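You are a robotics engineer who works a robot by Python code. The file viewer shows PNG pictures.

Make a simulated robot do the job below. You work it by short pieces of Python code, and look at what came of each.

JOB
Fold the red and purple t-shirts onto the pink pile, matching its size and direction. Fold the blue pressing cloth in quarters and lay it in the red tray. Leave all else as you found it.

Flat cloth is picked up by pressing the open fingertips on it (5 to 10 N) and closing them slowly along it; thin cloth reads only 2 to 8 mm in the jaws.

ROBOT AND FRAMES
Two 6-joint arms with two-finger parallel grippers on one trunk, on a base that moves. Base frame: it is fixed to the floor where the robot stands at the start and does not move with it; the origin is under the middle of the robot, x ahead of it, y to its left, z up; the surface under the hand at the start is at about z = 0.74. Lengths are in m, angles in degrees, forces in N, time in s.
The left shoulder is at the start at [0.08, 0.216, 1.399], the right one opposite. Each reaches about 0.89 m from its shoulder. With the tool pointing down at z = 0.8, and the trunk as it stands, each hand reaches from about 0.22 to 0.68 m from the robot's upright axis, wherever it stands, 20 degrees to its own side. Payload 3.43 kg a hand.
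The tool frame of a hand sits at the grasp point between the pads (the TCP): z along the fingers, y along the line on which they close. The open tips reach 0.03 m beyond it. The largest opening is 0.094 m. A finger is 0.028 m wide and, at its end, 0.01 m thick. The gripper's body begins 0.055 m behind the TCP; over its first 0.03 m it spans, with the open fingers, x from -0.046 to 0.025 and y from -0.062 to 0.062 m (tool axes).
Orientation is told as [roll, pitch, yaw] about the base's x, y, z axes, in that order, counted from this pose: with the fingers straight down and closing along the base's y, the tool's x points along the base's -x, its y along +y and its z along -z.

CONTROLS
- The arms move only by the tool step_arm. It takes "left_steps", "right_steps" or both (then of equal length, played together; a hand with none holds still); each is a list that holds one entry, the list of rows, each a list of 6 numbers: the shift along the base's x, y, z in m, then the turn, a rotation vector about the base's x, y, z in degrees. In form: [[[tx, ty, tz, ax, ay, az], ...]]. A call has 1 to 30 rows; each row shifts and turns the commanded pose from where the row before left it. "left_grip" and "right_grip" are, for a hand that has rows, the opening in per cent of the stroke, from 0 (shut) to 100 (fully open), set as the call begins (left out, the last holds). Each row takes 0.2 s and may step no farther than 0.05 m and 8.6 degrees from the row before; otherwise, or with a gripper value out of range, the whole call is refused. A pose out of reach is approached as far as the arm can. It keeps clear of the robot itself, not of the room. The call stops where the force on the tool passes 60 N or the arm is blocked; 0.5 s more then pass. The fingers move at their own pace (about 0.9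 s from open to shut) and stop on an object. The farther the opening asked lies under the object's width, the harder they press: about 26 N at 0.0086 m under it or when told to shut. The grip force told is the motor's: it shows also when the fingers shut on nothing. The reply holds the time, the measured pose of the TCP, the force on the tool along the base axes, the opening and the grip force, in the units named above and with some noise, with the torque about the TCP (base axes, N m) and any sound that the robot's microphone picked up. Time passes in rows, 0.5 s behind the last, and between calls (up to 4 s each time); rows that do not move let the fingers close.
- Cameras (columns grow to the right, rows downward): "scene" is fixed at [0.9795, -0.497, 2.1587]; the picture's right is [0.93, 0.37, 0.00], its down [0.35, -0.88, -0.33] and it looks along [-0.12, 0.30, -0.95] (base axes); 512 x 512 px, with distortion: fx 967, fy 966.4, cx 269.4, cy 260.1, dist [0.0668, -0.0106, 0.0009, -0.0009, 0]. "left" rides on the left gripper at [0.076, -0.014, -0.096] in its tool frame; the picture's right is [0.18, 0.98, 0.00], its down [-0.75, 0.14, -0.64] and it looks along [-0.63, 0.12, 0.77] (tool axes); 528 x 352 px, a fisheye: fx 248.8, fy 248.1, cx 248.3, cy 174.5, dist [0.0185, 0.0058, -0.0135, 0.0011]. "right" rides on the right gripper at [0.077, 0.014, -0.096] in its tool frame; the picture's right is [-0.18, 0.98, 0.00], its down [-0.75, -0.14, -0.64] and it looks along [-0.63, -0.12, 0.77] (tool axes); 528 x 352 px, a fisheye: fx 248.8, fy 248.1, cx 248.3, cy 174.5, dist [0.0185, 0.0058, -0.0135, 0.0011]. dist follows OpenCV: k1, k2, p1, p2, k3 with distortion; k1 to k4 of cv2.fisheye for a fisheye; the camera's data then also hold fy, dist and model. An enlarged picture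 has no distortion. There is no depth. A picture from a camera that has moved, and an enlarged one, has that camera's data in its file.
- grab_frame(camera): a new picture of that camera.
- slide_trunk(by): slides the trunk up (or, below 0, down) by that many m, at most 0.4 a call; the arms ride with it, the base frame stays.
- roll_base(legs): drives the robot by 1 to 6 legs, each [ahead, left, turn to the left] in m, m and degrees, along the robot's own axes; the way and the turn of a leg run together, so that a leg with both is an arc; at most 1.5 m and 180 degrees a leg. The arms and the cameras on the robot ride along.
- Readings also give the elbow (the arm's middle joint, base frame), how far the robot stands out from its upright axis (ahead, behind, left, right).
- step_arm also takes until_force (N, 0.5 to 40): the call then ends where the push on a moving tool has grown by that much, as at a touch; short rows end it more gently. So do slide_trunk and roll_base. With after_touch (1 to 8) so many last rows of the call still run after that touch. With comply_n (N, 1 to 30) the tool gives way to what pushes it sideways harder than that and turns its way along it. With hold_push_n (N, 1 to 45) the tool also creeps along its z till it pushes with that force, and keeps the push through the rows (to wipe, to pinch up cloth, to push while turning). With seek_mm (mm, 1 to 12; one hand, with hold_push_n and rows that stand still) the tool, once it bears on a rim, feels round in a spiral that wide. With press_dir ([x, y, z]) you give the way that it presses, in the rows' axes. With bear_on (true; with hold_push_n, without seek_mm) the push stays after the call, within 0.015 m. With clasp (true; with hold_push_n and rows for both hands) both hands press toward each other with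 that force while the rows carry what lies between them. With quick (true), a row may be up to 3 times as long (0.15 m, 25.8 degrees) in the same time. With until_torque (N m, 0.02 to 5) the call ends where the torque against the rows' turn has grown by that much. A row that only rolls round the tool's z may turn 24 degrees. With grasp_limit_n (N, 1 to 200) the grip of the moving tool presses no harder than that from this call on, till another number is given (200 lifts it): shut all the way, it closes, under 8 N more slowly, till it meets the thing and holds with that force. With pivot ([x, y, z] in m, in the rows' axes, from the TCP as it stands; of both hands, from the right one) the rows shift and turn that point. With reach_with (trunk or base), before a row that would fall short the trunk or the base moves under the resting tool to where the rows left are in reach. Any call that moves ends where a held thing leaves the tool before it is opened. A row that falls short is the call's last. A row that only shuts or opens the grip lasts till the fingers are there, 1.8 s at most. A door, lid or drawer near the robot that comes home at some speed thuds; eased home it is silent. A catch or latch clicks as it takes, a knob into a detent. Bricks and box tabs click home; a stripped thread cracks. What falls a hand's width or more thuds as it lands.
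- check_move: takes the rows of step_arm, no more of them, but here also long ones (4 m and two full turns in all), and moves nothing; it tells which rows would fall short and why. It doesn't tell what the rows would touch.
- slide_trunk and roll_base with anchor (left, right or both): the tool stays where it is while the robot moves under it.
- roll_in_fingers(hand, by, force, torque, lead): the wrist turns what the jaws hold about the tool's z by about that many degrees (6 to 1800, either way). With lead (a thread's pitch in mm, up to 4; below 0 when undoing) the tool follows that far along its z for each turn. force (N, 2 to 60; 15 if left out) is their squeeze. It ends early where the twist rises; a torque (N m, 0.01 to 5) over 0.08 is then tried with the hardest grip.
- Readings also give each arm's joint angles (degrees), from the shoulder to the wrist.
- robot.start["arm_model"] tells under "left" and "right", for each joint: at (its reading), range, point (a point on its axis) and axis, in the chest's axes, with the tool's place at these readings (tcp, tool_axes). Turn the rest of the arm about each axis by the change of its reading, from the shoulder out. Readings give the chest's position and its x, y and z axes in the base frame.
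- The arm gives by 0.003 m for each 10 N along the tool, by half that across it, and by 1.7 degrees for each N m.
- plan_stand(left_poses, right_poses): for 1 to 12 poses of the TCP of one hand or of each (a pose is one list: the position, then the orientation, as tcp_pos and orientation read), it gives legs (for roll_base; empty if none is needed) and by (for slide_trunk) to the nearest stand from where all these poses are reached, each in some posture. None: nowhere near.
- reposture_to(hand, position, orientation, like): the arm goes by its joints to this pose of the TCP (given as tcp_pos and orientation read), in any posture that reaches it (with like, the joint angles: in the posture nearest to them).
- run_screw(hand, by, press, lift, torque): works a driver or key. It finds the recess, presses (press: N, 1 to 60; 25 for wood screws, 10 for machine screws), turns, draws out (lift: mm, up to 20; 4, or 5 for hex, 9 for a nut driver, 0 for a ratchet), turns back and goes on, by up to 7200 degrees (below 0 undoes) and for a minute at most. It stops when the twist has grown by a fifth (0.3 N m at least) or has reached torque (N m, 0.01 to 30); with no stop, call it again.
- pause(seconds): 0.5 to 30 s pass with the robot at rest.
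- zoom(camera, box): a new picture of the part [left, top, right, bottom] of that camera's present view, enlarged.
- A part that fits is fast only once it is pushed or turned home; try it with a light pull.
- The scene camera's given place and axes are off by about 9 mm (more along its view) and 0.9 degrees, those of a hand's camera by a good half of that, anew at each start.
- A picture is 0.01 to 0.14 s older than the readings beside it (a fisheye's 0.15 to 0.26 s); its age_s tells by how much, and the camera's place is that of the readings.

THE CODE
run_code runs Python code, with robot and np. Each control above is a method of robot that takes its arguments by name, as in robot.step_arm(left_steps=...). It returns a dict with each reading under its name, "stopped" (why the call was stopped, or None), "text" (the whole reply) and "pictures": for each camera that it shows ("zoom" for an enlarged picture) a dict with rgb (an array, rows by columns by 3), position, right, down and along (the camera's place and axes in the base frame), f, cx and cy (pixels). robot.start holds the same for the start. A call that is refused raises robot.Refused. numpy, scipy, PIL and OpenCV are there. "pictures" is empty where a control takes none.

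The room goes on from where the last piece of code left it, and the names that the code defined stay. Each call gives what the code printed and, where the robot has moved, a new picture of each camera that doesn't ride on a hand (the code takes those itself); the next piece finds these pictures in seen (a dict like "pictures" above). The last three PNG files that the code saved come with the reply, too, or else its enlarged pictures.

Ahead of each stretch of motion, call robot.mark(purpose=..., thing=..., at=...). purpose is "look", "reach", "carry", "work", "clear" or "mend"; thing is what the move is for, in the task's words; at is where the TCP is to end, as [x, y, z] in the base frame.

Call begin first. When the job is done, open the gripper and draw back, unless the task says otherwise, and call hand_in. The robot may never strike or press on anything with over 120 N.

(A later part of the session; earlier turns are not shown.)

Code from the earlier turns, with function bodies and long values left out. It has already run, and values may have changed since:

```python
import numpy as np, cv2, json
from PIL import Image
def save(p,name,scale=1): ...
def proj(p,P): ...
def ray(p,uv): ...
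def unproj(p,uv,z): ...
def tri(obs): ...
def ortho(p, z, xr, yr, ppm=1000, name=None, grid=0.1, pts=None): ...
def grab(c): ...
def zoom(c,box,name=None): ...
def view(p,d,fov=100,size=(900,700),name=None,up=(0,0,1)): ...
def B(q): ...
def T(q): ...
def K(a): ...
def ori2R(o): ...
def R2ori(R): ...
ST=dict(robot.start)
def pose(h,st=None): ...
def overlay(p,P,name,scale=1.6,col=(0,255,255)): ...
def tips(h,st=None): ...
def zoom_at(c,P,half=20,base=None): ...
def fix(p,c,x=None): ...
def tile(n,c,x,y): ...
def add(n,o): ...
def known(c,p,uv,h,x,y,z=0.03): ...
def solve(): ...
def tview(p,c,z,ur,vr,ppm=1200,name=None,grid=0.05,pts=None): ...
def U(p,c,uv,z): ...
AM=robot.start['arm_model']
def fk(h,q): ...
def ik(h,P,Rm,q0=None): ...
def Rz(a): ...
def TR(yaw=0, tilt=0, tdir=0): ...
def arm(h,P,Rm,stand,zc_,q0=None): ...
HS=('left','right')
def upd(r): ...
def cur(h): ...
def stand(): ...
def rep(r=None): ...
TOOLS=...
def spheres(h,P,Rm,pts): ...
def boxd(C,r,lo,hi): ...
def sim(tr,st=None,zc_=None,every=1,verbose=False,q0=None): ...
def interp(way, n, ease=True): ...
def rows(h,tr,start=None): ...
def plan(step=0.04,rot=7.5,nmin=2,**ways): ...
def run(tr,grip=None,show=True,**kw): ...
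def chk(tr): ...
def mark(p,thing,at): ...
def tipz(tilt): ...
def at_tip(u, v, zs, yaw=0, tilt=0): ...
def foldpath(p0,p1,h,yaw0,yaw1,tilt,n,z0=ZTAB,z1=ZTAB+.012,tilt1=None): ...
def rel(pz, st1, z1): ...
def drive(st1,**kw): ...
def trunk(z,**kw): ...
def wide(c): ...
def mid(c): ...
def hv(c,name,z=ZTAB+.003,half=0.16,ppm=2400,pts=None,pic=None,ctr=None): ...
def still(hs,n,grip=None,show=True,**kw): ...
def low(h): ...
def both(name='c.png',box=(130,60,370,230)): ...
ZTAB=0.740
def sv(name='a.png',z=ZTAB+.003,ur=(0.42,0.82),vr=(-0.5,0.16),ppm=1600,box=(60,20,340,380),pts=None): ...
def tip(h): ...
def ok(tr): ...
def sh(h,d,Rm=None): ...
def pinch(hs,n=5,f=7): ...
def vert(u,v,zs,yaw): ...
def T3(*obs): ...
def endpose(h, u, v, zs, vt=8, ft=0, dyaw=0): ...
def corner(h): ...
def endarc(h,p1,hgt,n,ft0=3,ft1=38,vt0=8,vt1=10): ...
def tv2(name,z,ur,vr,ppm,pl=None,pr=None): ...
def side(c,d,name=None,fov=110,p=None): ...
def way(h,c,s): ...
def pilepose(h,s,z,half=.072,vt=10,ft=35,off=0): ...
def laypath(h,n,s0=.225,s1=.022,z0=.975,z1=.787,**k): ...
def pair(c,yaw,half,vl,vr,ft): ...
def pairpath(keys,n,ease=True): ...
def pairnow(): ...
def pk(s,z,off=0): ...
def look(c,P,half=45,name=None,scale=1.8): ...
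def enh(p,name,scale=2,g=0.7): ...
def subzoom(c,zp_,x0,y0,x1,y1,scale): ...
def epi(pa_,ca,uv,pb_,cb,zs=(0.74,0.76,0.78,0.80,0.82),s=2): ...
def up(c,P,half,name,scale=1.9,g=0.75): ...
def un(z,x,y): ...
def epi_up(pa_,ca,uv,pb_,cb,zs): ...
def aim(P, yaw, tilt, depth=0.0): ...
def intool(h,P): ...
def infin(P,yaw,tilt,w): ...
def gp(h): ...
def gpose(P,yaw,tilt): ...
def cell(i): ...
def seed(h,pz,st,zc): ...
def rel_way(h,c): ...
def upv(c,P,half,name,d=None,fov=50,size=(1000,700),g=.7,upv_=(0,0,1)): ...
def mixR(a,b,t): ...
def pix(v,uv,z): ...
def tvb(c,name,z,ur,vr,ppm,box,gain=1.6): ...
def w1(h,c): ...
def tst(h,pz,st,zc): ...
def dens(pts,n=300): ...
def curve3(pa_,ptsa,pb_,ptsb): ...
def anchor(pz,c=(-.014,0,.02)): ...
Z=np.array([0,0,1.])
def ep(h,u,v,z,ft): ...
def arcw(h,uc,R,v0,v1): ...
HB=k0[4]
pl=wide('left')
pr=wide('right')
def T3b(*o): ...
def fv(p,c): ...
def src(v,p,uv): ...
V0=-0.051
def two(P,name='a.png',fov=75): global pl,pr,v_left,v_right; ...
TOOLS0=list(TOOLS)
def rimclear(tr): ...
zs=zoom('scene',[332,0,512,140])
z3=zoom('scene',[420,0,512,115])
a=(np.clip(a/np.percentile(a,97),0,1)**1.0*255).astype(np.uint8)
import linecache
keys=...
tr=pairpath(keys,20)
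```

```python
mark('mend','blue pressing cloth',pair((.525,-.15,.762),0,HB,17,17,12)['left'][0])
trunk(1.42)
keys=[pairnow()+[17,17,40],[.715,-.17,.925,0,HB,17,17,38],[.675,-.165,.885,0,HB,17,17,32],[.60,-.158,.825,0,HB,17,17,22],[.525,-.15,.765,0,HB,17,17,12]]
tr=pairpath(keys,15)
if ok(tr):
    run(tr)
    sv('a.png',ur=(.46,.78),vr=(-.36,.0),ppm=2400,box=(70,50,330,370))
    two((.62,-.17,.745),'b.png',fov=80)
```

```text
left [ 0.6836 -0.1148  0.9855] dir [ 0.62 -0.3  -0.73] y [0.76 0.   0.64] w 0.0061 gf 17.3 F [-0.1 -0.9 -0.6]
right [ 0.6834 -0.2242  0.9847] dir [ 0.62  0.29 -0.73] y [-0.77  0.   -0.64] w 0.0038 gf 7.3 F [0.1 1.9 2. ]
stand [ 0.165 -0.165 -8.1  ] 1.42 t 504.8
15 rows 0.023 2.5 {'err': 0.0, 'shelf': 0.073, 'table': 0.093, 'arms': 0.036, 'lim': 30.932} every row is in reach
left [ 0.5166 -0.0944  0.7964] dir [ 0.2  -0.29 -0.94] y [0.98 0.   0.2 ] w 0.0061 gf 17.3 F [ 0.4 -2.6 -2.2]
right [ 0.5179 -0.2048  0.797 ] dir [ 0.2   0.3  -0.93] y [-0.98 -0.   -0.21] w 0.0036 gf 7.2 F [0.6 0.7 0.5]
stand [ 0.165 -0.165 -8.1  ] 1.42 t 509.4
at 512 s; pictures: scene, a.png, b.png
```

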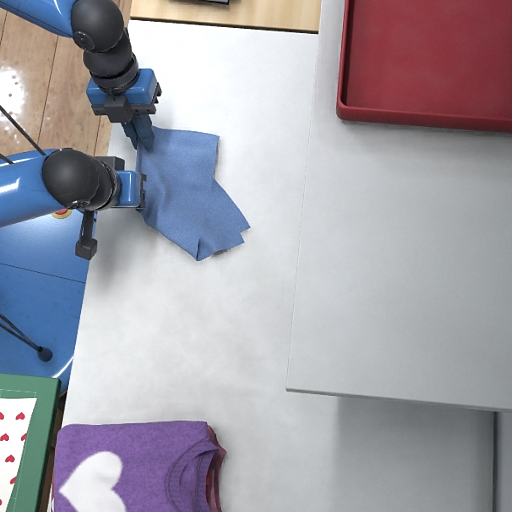

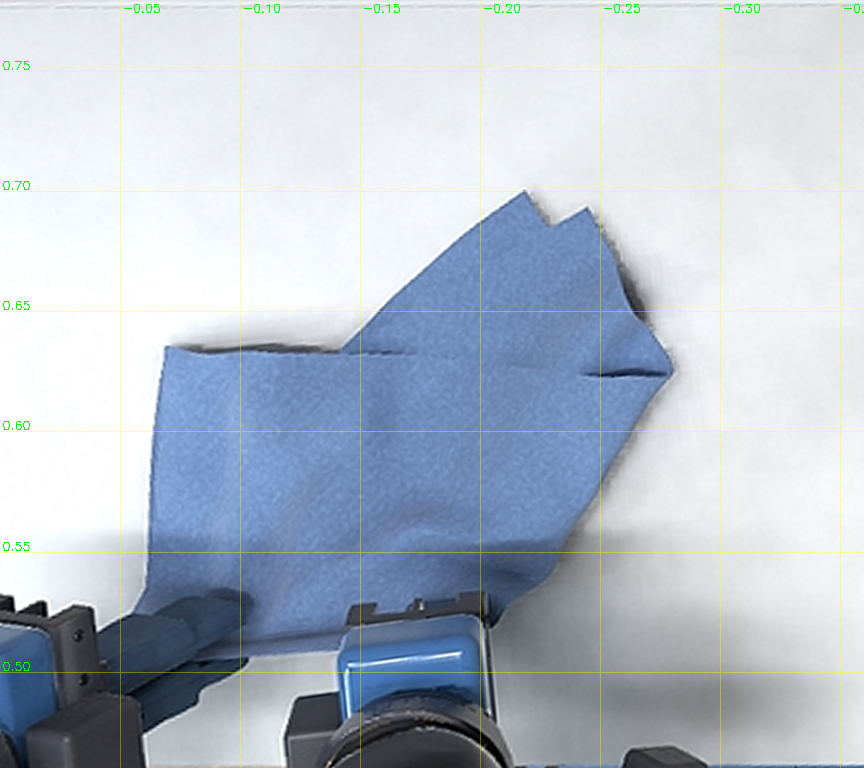

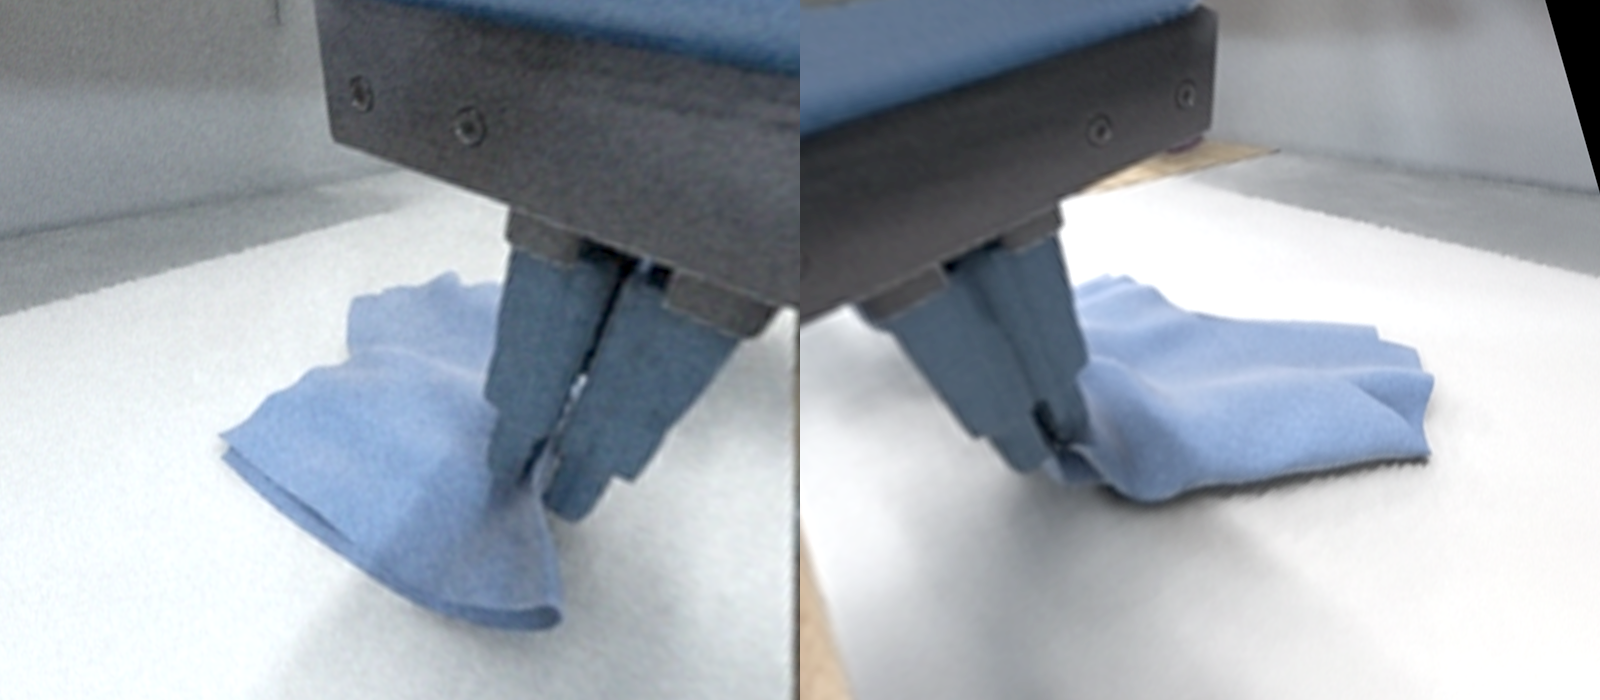

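```python
z=zoom('scene',[170,160,270,270]); tview(z,'scene',ZTAB+.005,(.58,.72),(-.30,-.12),6000,'a.png',0.02)
im=np.array(Image.open('a.png')).astype(np.float32); g=im[...,2]; 
lo,hi=np.percentile(im[300:600,300:800],[3,99.5]) if False else (60,220)
Image.fromarray((np.clip((im-lo)/(hi-lo),0,1)*255).astype(np.uint8)).save('a.png')
v=upv('right',(.665,-.235,.745),38,'b.png',fov=30,size=(1200,800),g=1.3)
v=upv('left',(.65,-.15,.745),55,'c.png',fov=42,size=(1200,800),g=1.3)
```

```text
at 521 s; pictures: a.png, b.png, c.png
```

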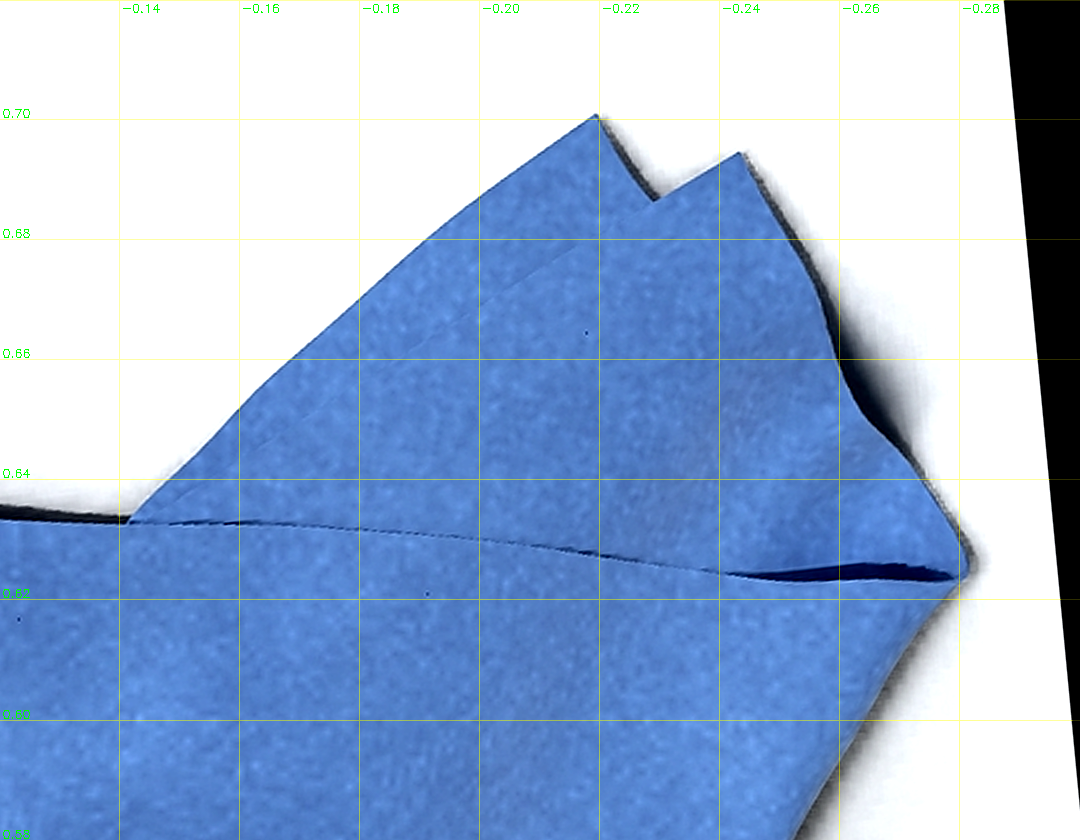

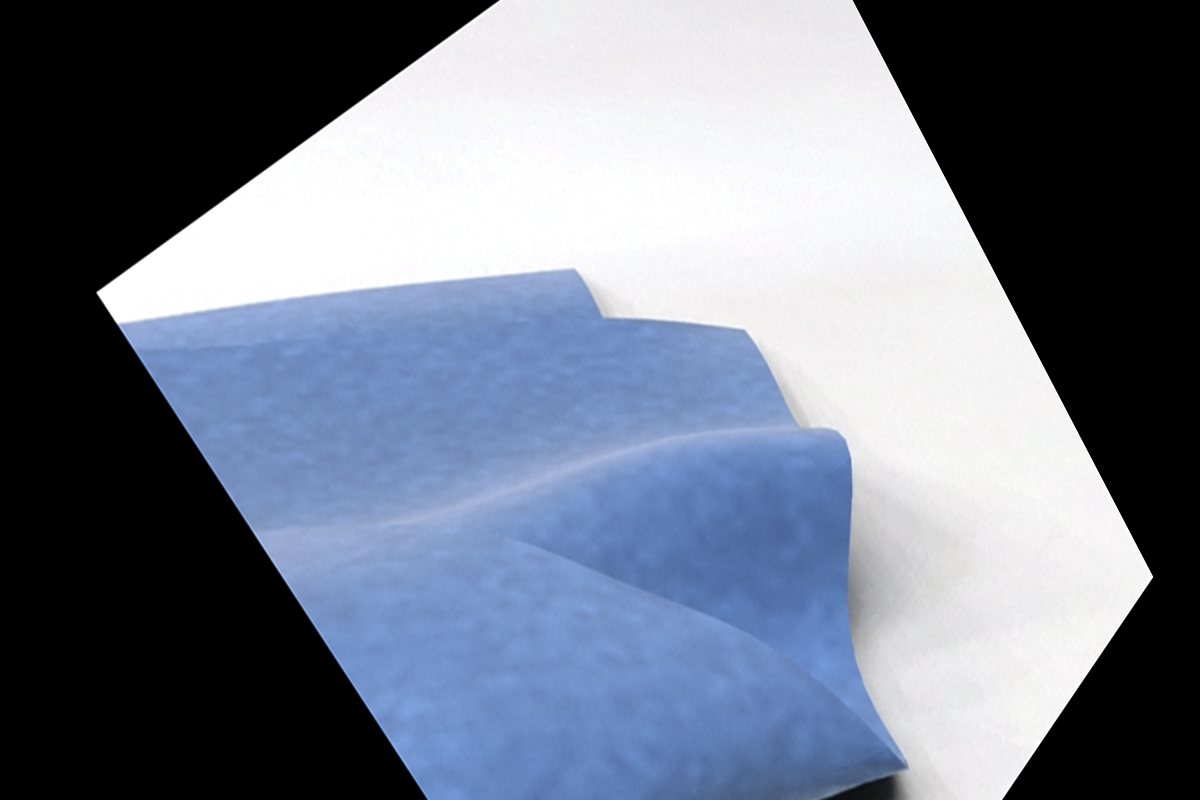

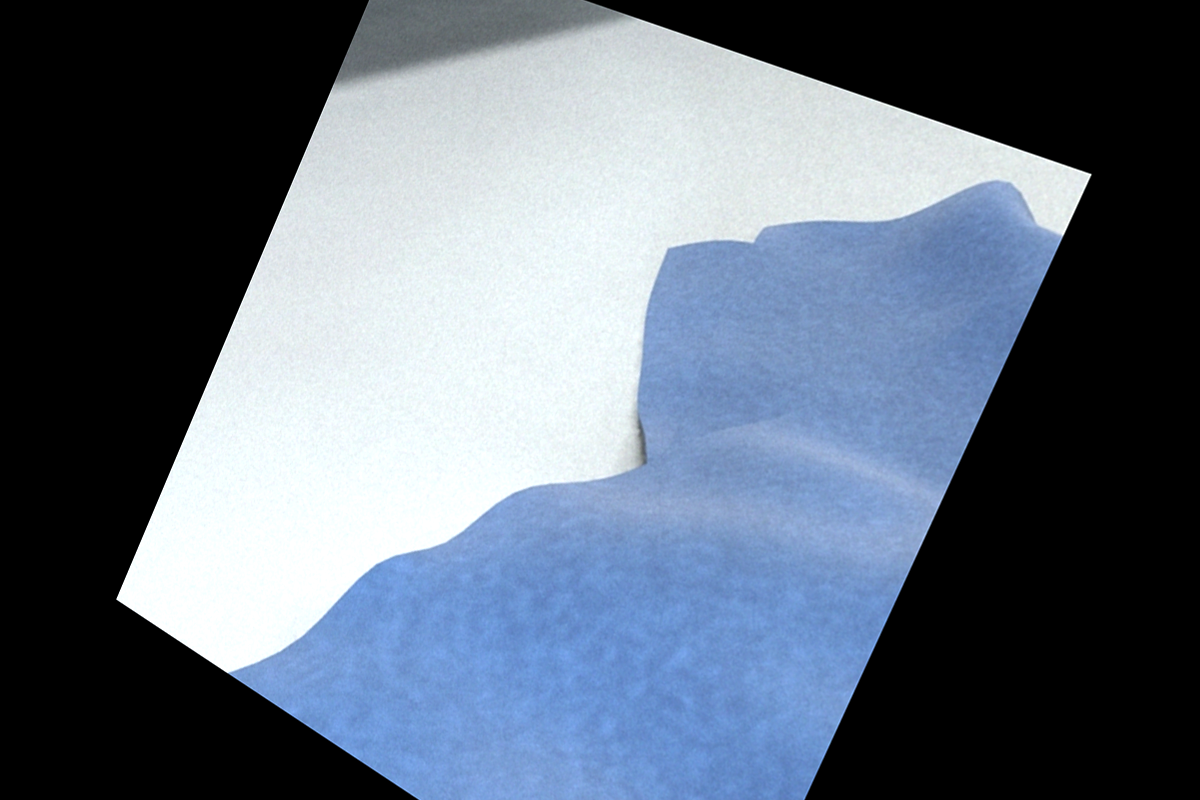

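```python
gL=endpose('left',.611,-.072,ZTAB+.012,6,0,0); gR=endpose('right',.6705,-.254,ZTAB+.012,12,0,27)
tr0={h:[sh(h,Z*.002),sh(h,Z*.005),sh(h,Z*.012)] for h in HS}
tr=plan(step=.022,left=[sh('left',Z*.012),endpose('left',.54,-.088,.80,14,9,0),endpose('left',.595,-.075,.79,8,2,0),endpose('left',.611,-.072,ZTAB+.024,6,0,0)],
        right=[sh('right',Z*.012),endpose('right',.545,-.215,.80,16,9,5),endpose('right',.645,-.247,.795,13,2,22),endpose('right',.6705,-.254,ZTAB+.026,12,0,27)])
tr={h:tr0[h][:2]+tr[h] for h in HS}
if ok(tr):
    mark('mend','blue pressing cloth',gL[0]); run(tr,grip={'left':29,'right':30})
    both('b.png',box=(130,50,370,230))
    sv('a.png',ur=(.46,.78),vr=(-.36,.0),ppm=2400,box=(70,50,330,370))
    tv2('c.png',ZTAB+.005,(0.56,.74),(-0.32,-0.02),2400)
print(AM['right']['range'])
```

```text
14 rows 0.022 3.4 {'err': 0.0, 'shelf': 0.053, 'table': 0.095, 'arms': 0.037, 'lim': 28.11} every row is in reach
left [ 0.6124 -0.0824  0.7947] dir [ 0.   -0.1  -0.99] y [1. 0. 0.] w 0.0269 gf 0.0 F [ 1.1 -0.5 -0.4]
right [ 0.6678 -0.2483  0.7975] dir [-0.09  0.18 -0.98] y [-0.89 -0.45  0.  ] w 0.0286 gf 0.1 F [ 0.2 -0.3 -0.7]
stand [ 0.165 -0.165 -8.1  ] 1.42 t 529.1
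[[-107.0, 107.0], [-66.0, 124.0], [0.0, 0.0], [2.0, 147.0], [-164.0, 164.0], [-115.0, 115.0], [-172.0, 172.0]]
at 529 s; pictures: scene, b.png, a.png, c.png
```

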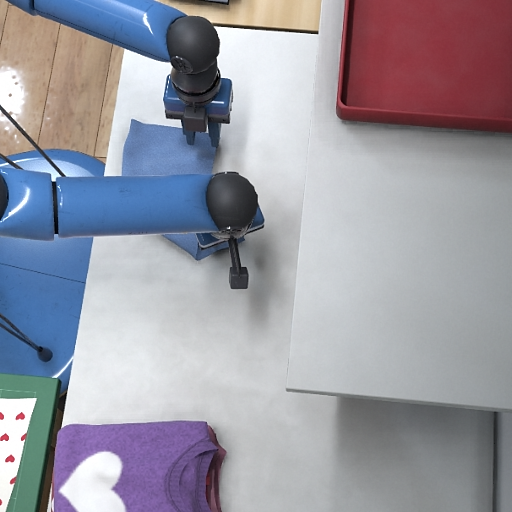

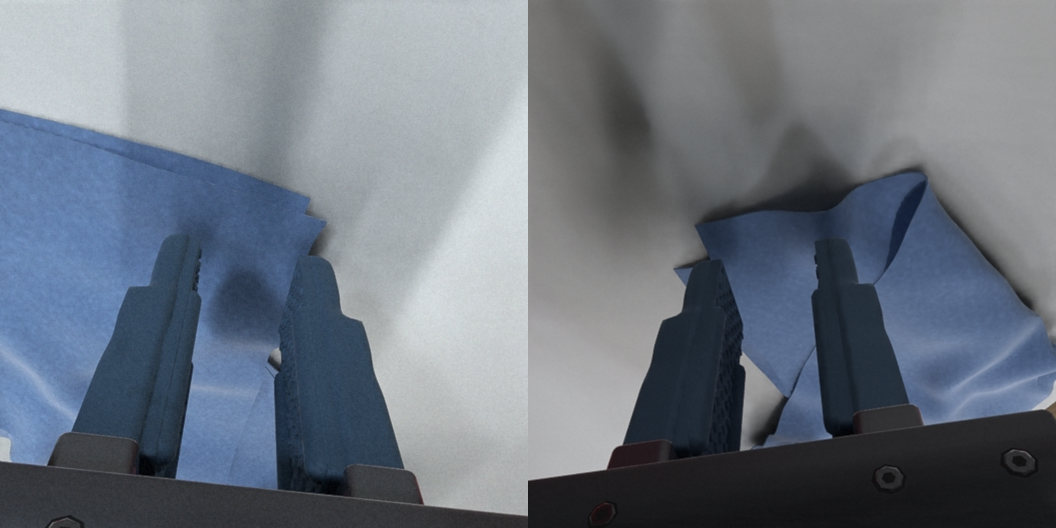

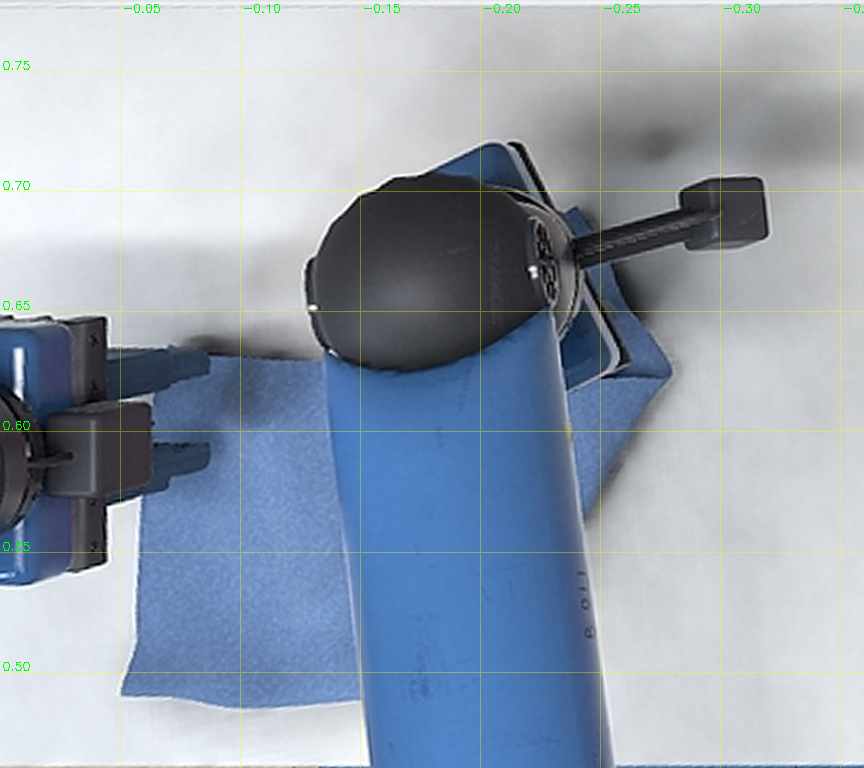

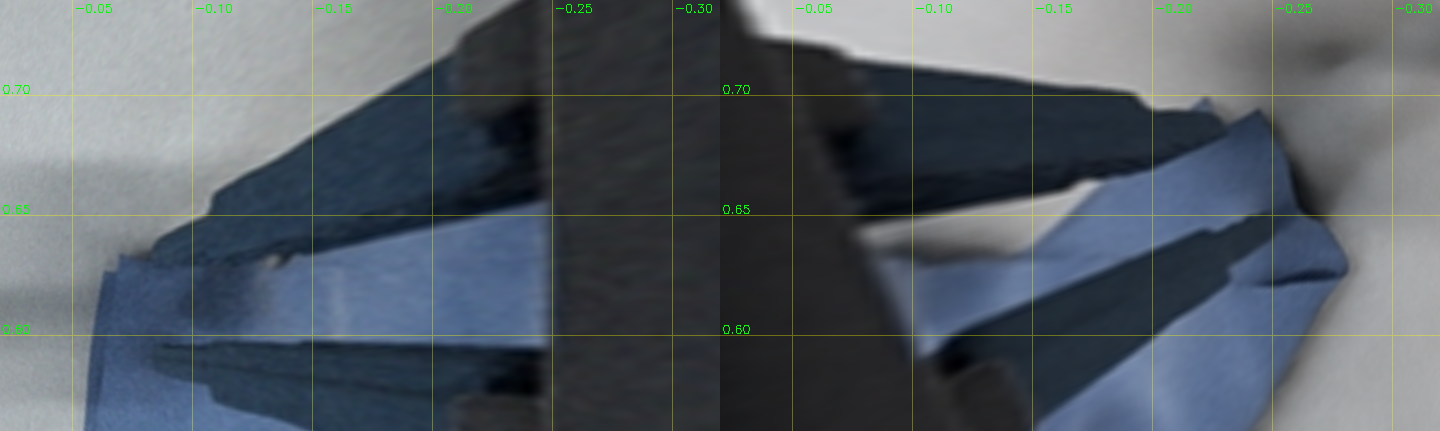

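```python
gL=endpose('left',.6095,-.073,ZTAB+.009,6,0,0); gR=endpose('right',.670,-.255,ZTAB+.008,12,0,27)
tr=plan(step=.012,left=[gL],right=[gR])
if ok(tr):
    run(tr,show=False); pinch(HS,5,f=6); both('b.png',box=(130,50,370,230))
    if min(ST[h+'_'+'gripper_width'] if h+'_gripper_width' in ST else 1 for h in HS)>0.002:
        tr=plan(step=.018,left=[endpose('left',.612,-.066,.785,7,3,0)],right=[endpose('right',.672,-.262,.785,12,3,20)])
        if ok(tr): run(tr); both('c.png',box=(90,20,410,240))
print([k for k in ST if 'left' in k])
```

```text
2 rows 0.009 0.2 {'err': 0.0, 'shelf': 0.058, 'table': 0.089, 'arms': 0.073, 'lim': 31.979} every row is in reach
low [np.float64(0.7416), np.float64(0.7412)] [6.9, 6.5]
left [ 0.6092 -0.0837  0.773 ] dir [ 0.   -0.1  -0.99] y [ 1. -0.  0.] w 0.0021 gf 3.0 F [2.9 0.8 5.7]
right [ 0.6668 -0.249   0.7734] dir [-0.09  0.19 -0.98] y [-0.89 -0.45 -0.  ] w 0.0 gf 18.3 F [-2.1  1.2  6.2]
stand [ 0.163 -0.165 -8.1  ] 1.42 t 537.5
3 rows 0.018 3.1 {'err': 0.0, 'shelf': 0.06, 'table': 0.095, 'arms': 0.078, 'lim': 29.64} every row is in reach
left [ 0.6098 -0.0757  0.8128] dir [ 0.05 -0.12 -0.99] y [1.   0.   0.05] w 0.0019 gf 2.6 F [ 1.1  0.2 -0.7]
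right [ 0.6675 -0.2553  0.8149] dir [-0.02  0.19 -0.98] y [-0.94 -0.34 -0.05] w 0.0 gf 18.7 F [ 0.7 -0.5  0.2]
stand [ 0.165 -0.165 -8.1  ] 1.42 t 538.6
['left_tcp_pos', 'left_orientation', 'left_ft_force', 'left_moment', 'left_width', 'left_gripper_force', 'left_joint angles', 'left_elbow', 'trunk travel left (down, up)', "left joints allow a turn about the tool's z of", 'left_mean force']
at 539 s; pictures: scene, b.png, c.png
```

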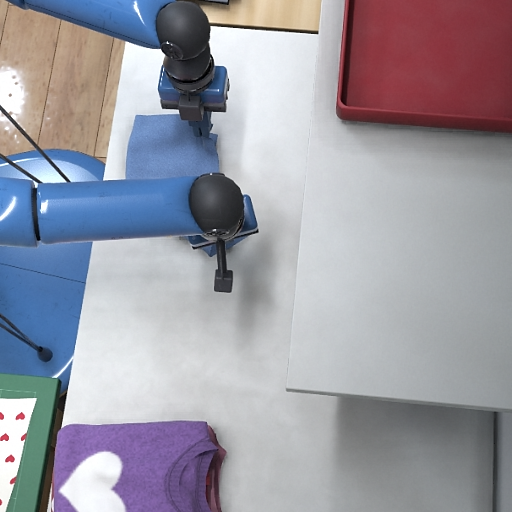

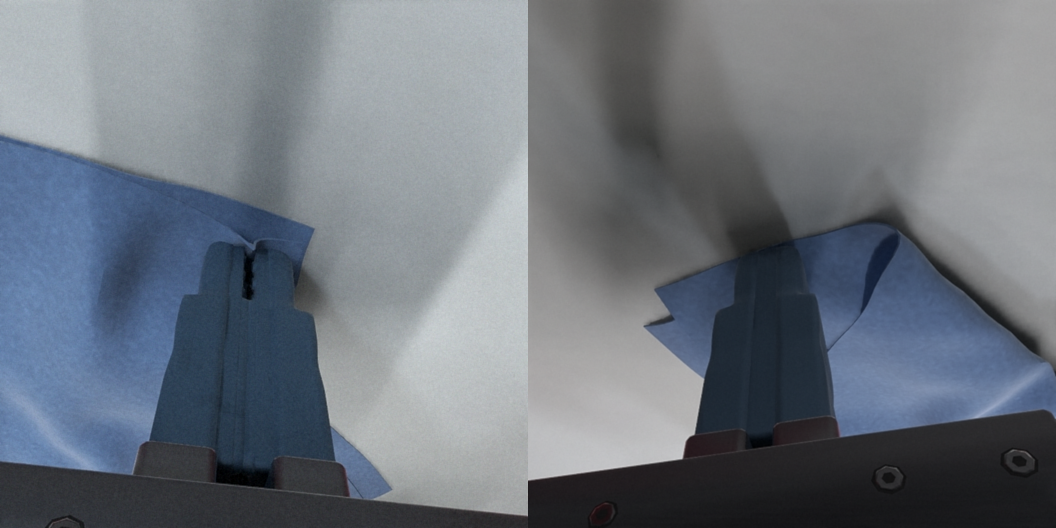

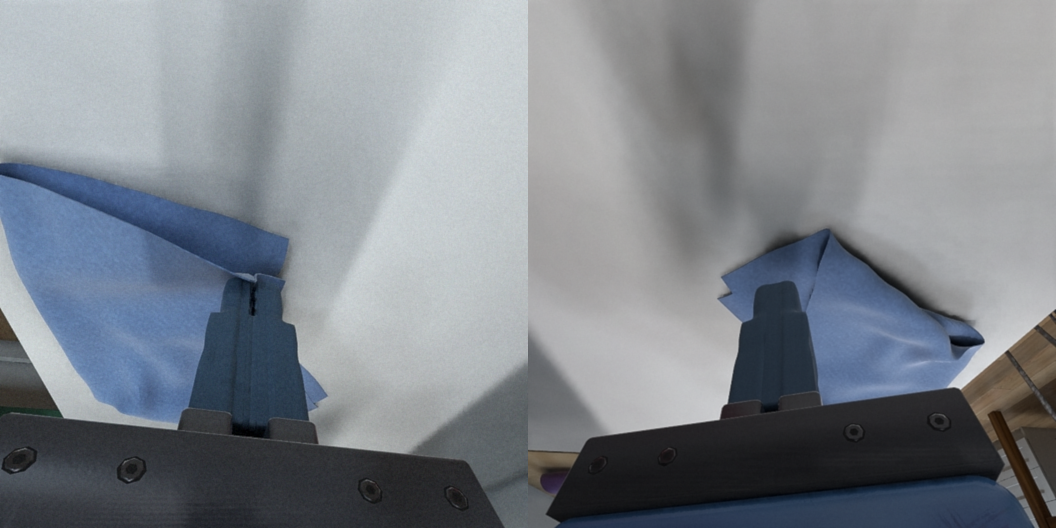

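```python
z=look('right',(.67,-.24,.743),75); tview(z,'right',ZTAB+.003,(.58,.75),(-.31,-.13),5000,'a.png',0.02)
v=upv('right',(.655,-.245,.745),70,'b.png',fov=50,size=(1100,800),g=1.1,upv_=(0,0,1))
sv('c.png',ur=(.46,.78),vr=(-.36,.0),ppm=2400,box=(70,50,330,370))
```

```text
at 539 s; pictures: a.png, b.png, c.png
```

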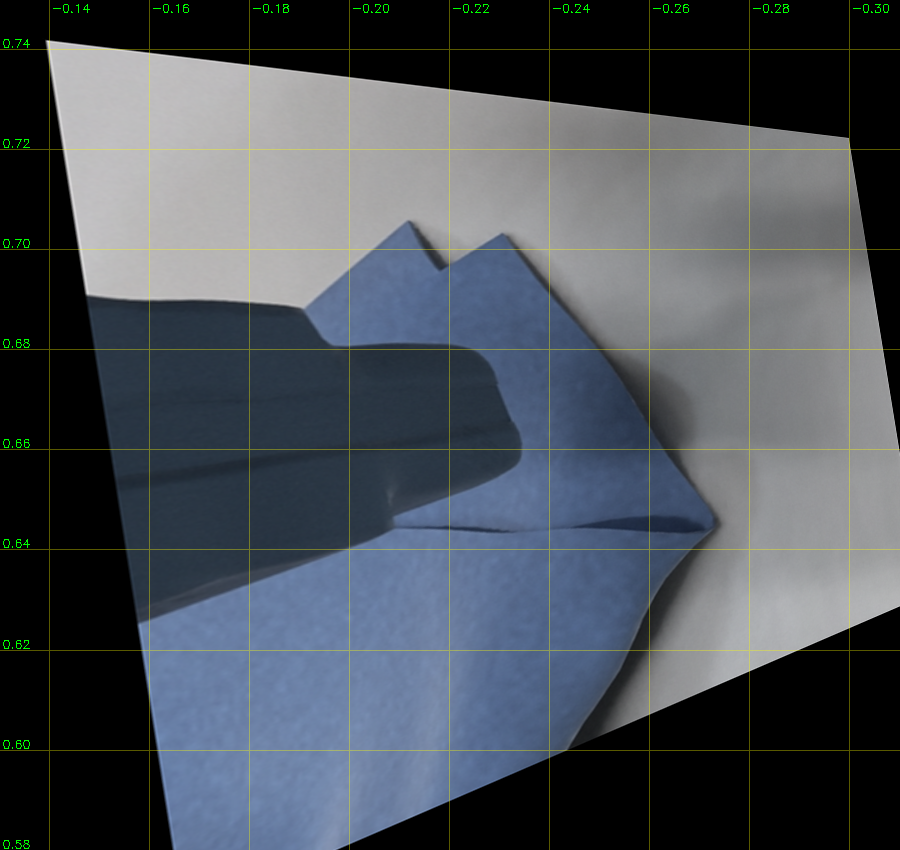

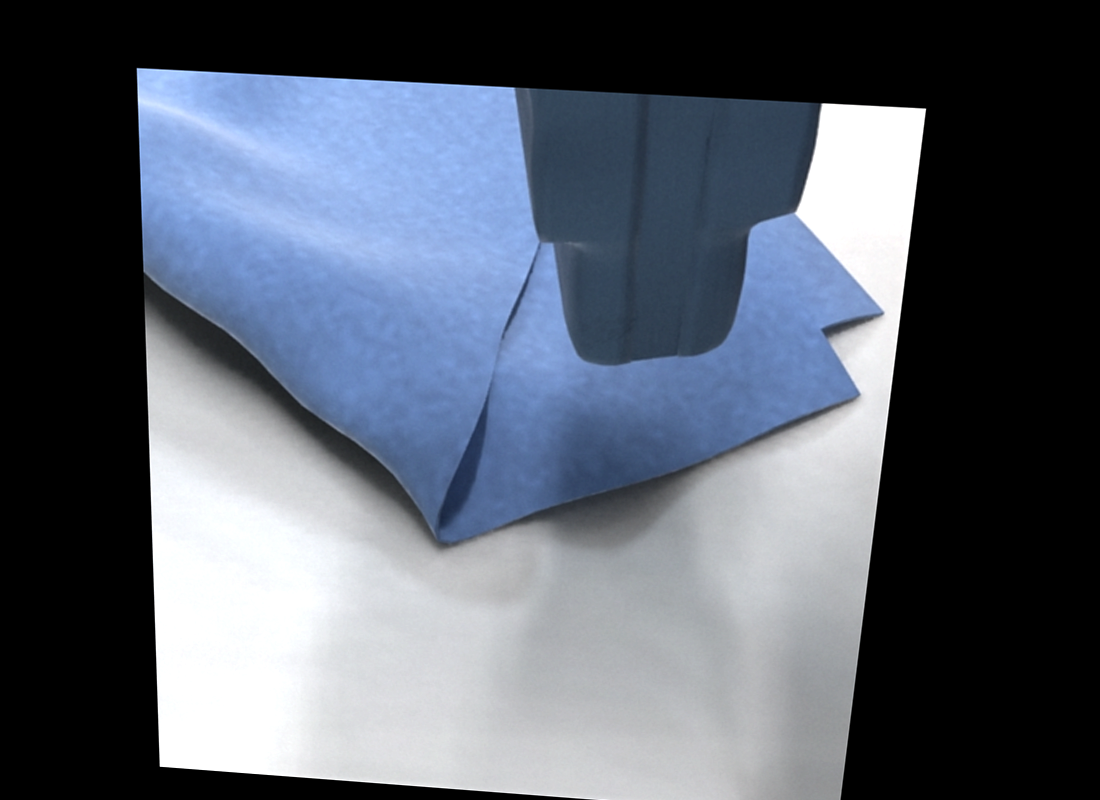

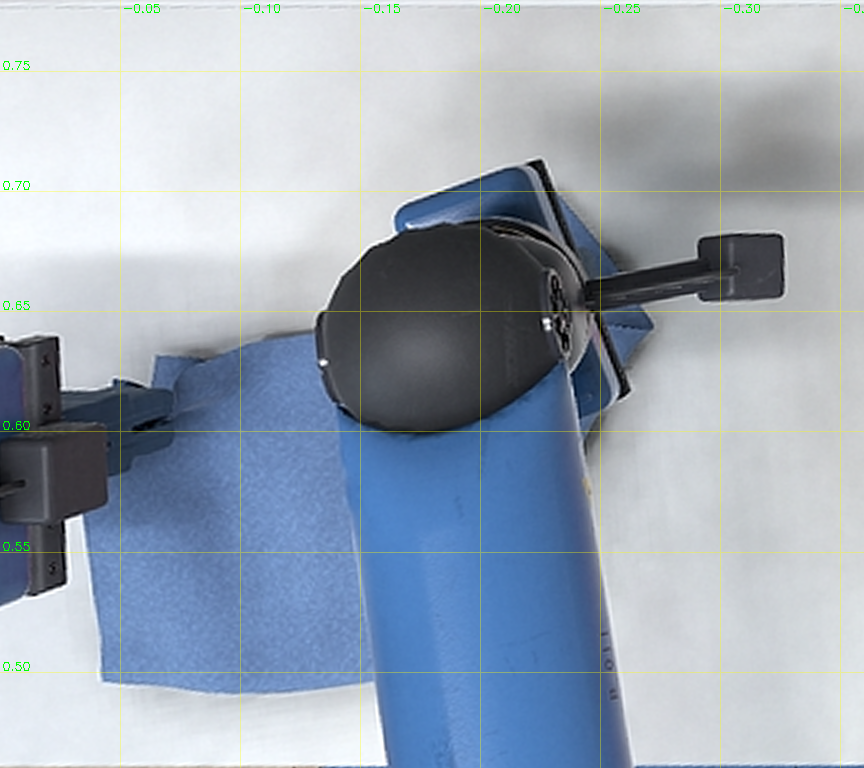

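```python
gR=endpose('right',.679,-.2445,ZTAB+.009,4,-2,35)
tr=plan(step=.012,right=[endpose('right',.678,-.247,ZTAB+.03,6,-1,32),gR])
if ok(tr):
    run(tr,grip=30,show=False); 
    still(['right'],5,hold_push_n=8,press_dir=[0,0,-1],show=False); print(low('right'),ST['right_ft_force'],ST['right_moment'])
    save(zoom('right',[150,70,350,220]),'a.png',1.5)
    still(['right'],4,grip=0,hold_push_n=8,press_dir=[0,0,-1]); both('b.png',box=(130,50,370,230))
```

```text
6 rows 0.011 3.9 {'err': 0.0, 'shelf': 0.049, 'table': 0.09, 'arms': 0.066, 'lim': 30.119} every row is in reach
0.741230720550041 [0.5, -1.4, 8.6] [-0.07, 0.2, 0.04]
left [ 0.6095 -0.0753  0.8129] dir [ 0.05 -0.12 -0.99] y [1.   0.   0.05] w 0.0019 gf 2.6 F [ 1.9 -0.6 -0.2]
right [ 0.6754 -0.2345  0.7723] dir [-0.07  0.06 -1.  ] y [-0.82 -0.57  0.02] w 0.0 gf 10.0 F [0.2 0.7 6.6]
stand [ 0.164 -0.164 -8.1  ] 1.42 t 547.6
at 548 s; pictures: scene, a.png, b.png
```

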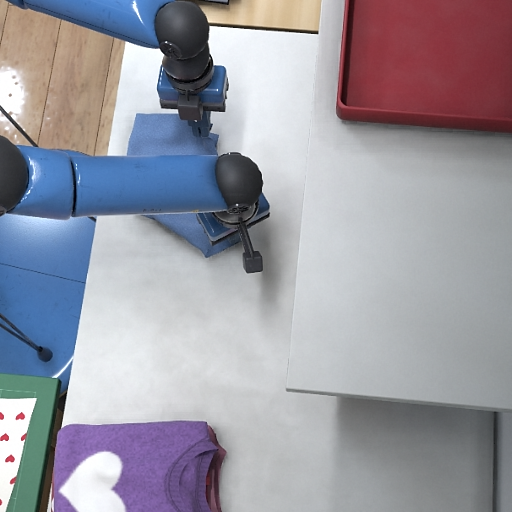

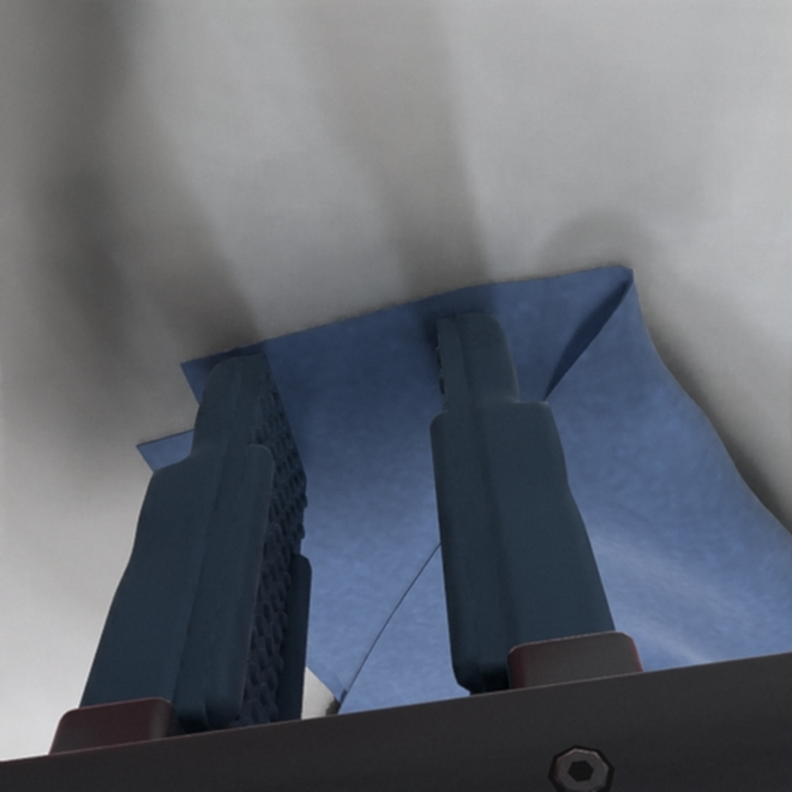

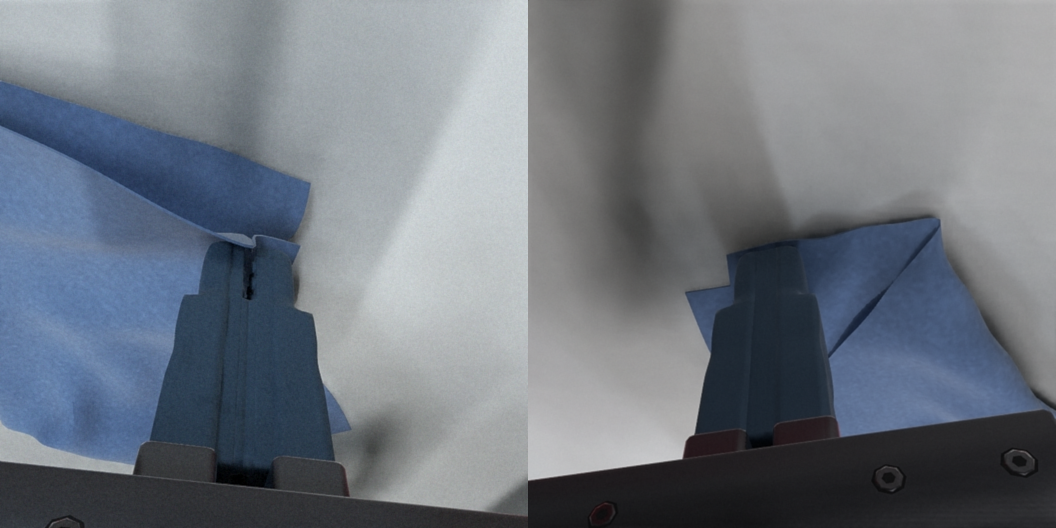

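```python
z=look('right',(.67,-.24,.743),95); tview(z,'right',ZTAB+.002,(.58,.75),(-.31,-.13),5000,'a.png',0.02)
sv('c.png',ur=(.46,.78),vr=(-.36,.0),ppm=2400,box=(70,50,330,370))
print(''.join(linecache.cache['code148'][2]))
```

```text
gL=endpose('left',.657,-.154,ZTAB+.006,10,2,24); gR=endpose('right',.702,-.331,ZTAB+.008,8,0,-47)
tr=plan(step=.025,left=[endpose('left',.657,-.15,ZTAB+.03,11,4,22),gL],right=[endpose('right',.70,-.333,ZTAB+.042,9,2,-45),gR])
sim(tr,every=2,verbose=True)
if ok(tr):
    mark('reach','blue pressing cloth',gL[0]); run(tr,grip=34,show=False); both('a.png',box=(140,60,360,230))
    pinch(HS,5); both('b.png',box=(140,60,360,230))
at 548 s; pictures: a.png, c.png
```

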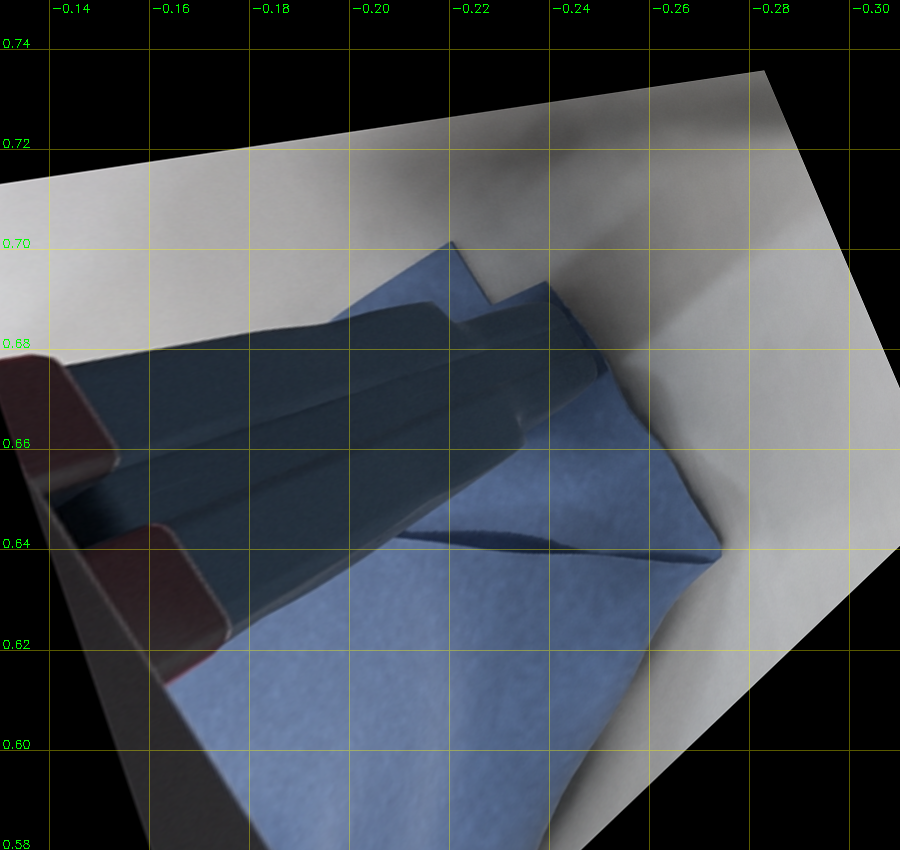

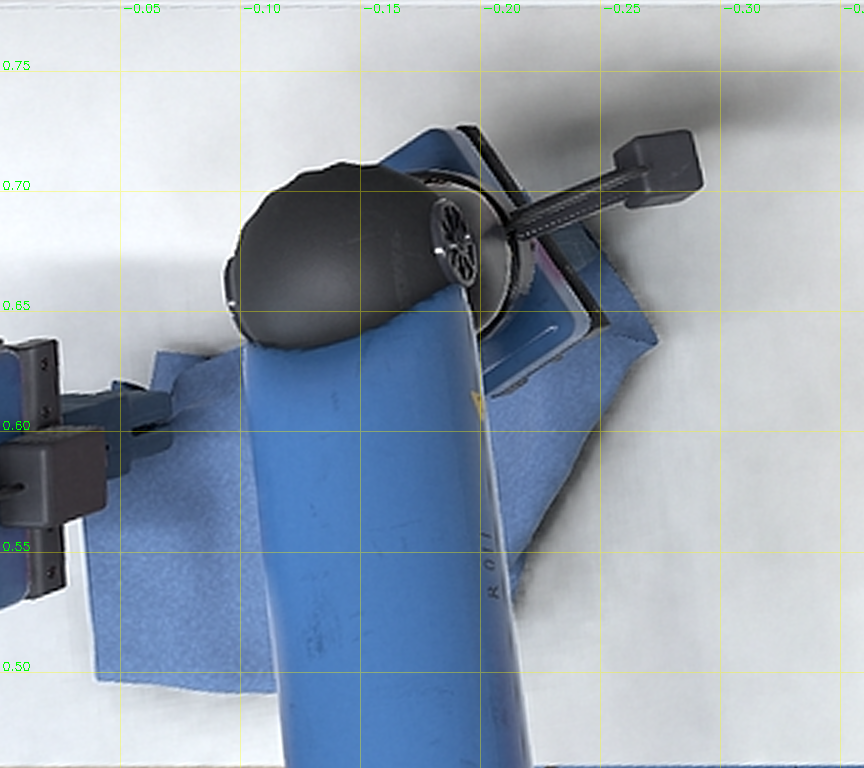

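```python
tr=plan(step=.026,left=[endpose('left',.57,-.045,.83,9,5,8),endpose('left',.51,-.012,.845,12,8,20),endpose('left',.465,.012,.835,14,10,30)],
        right=[endpose('right',.679,-.24,.785,5,0,28),endpose('right',.665,-.20,.815,7,2,14),endpose('right',.645,-.135,.815,8,3,0)])
sim(tr,every=3,verbose=True)
if ok(tr) and sim(tr)['arms']>.01:
    mark('mend','blue pressing cloth',tr['left'][-1][0]); run(tr,grip={'right':50})
    sv('a.png',ur=(.42,.78),vr=(-.32,.08),ppm=2200,box=(70,20,330,340))
    tv2('c.png',ZTAB+.002,(0.46,.76),(-0.28,0.06),2200)
    both('b.png',box=(60,0,460,260))
```

```text
0 l q[ -7  -4  96   6 -86 -74] e0.000 sh0.138 tb0.133 r q[ -25   28   44    5  -75 -108] e0.000 sh0.057 tb0.095 arms 0.075
3 l q[ -4 -13 111   8 -89 -69] e0.000 sh0.173 tb0.169 r q[-26  23  62   6 -84 -96] e0.000 sh0.052 tb0.140 arms 0.104
6 l q[  4 -27 122  10 -82 -66] e0.000 sh0.238 tb0.179 r q[-32  21  68   6 -85 -75] e0.000 sh0.078 tb0.155 arms 0.132
9 l q[ 13 -36 125  14 -73 -69] e0.000 sh0.291 tb0.174 r q[-37  21  67   6 -82 -62] e0.000 sh0.095 tb0.155 arms 0.138
10 rows 0.025 5.6 {'err': 0.0, 'shelf': 0.049, 'table': 0.095, 'arms': 0.075, 'lim': 22.451} every row is in reach
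left [0.4621 0.0064 0.8678] dir [ 0.29 -0.21 -0.93] y [0.85 0.5  0.15] w 0.0019 gf 3.1 F [ 1.1 -1.4 -0.6]
right [ 0.6407 -0.1262  0.8434] dir [ 0.05  0.14 -0.99] y [-1.   -0.   -0.05] w 0.0473 gf 0.1 F [2.4 1.2 0.6]
stand [ 0.164 -0.165 -8.1  ] 1.42 t 550.1
at 550 s; pictures: scene, a.png, c.png, b.png
```

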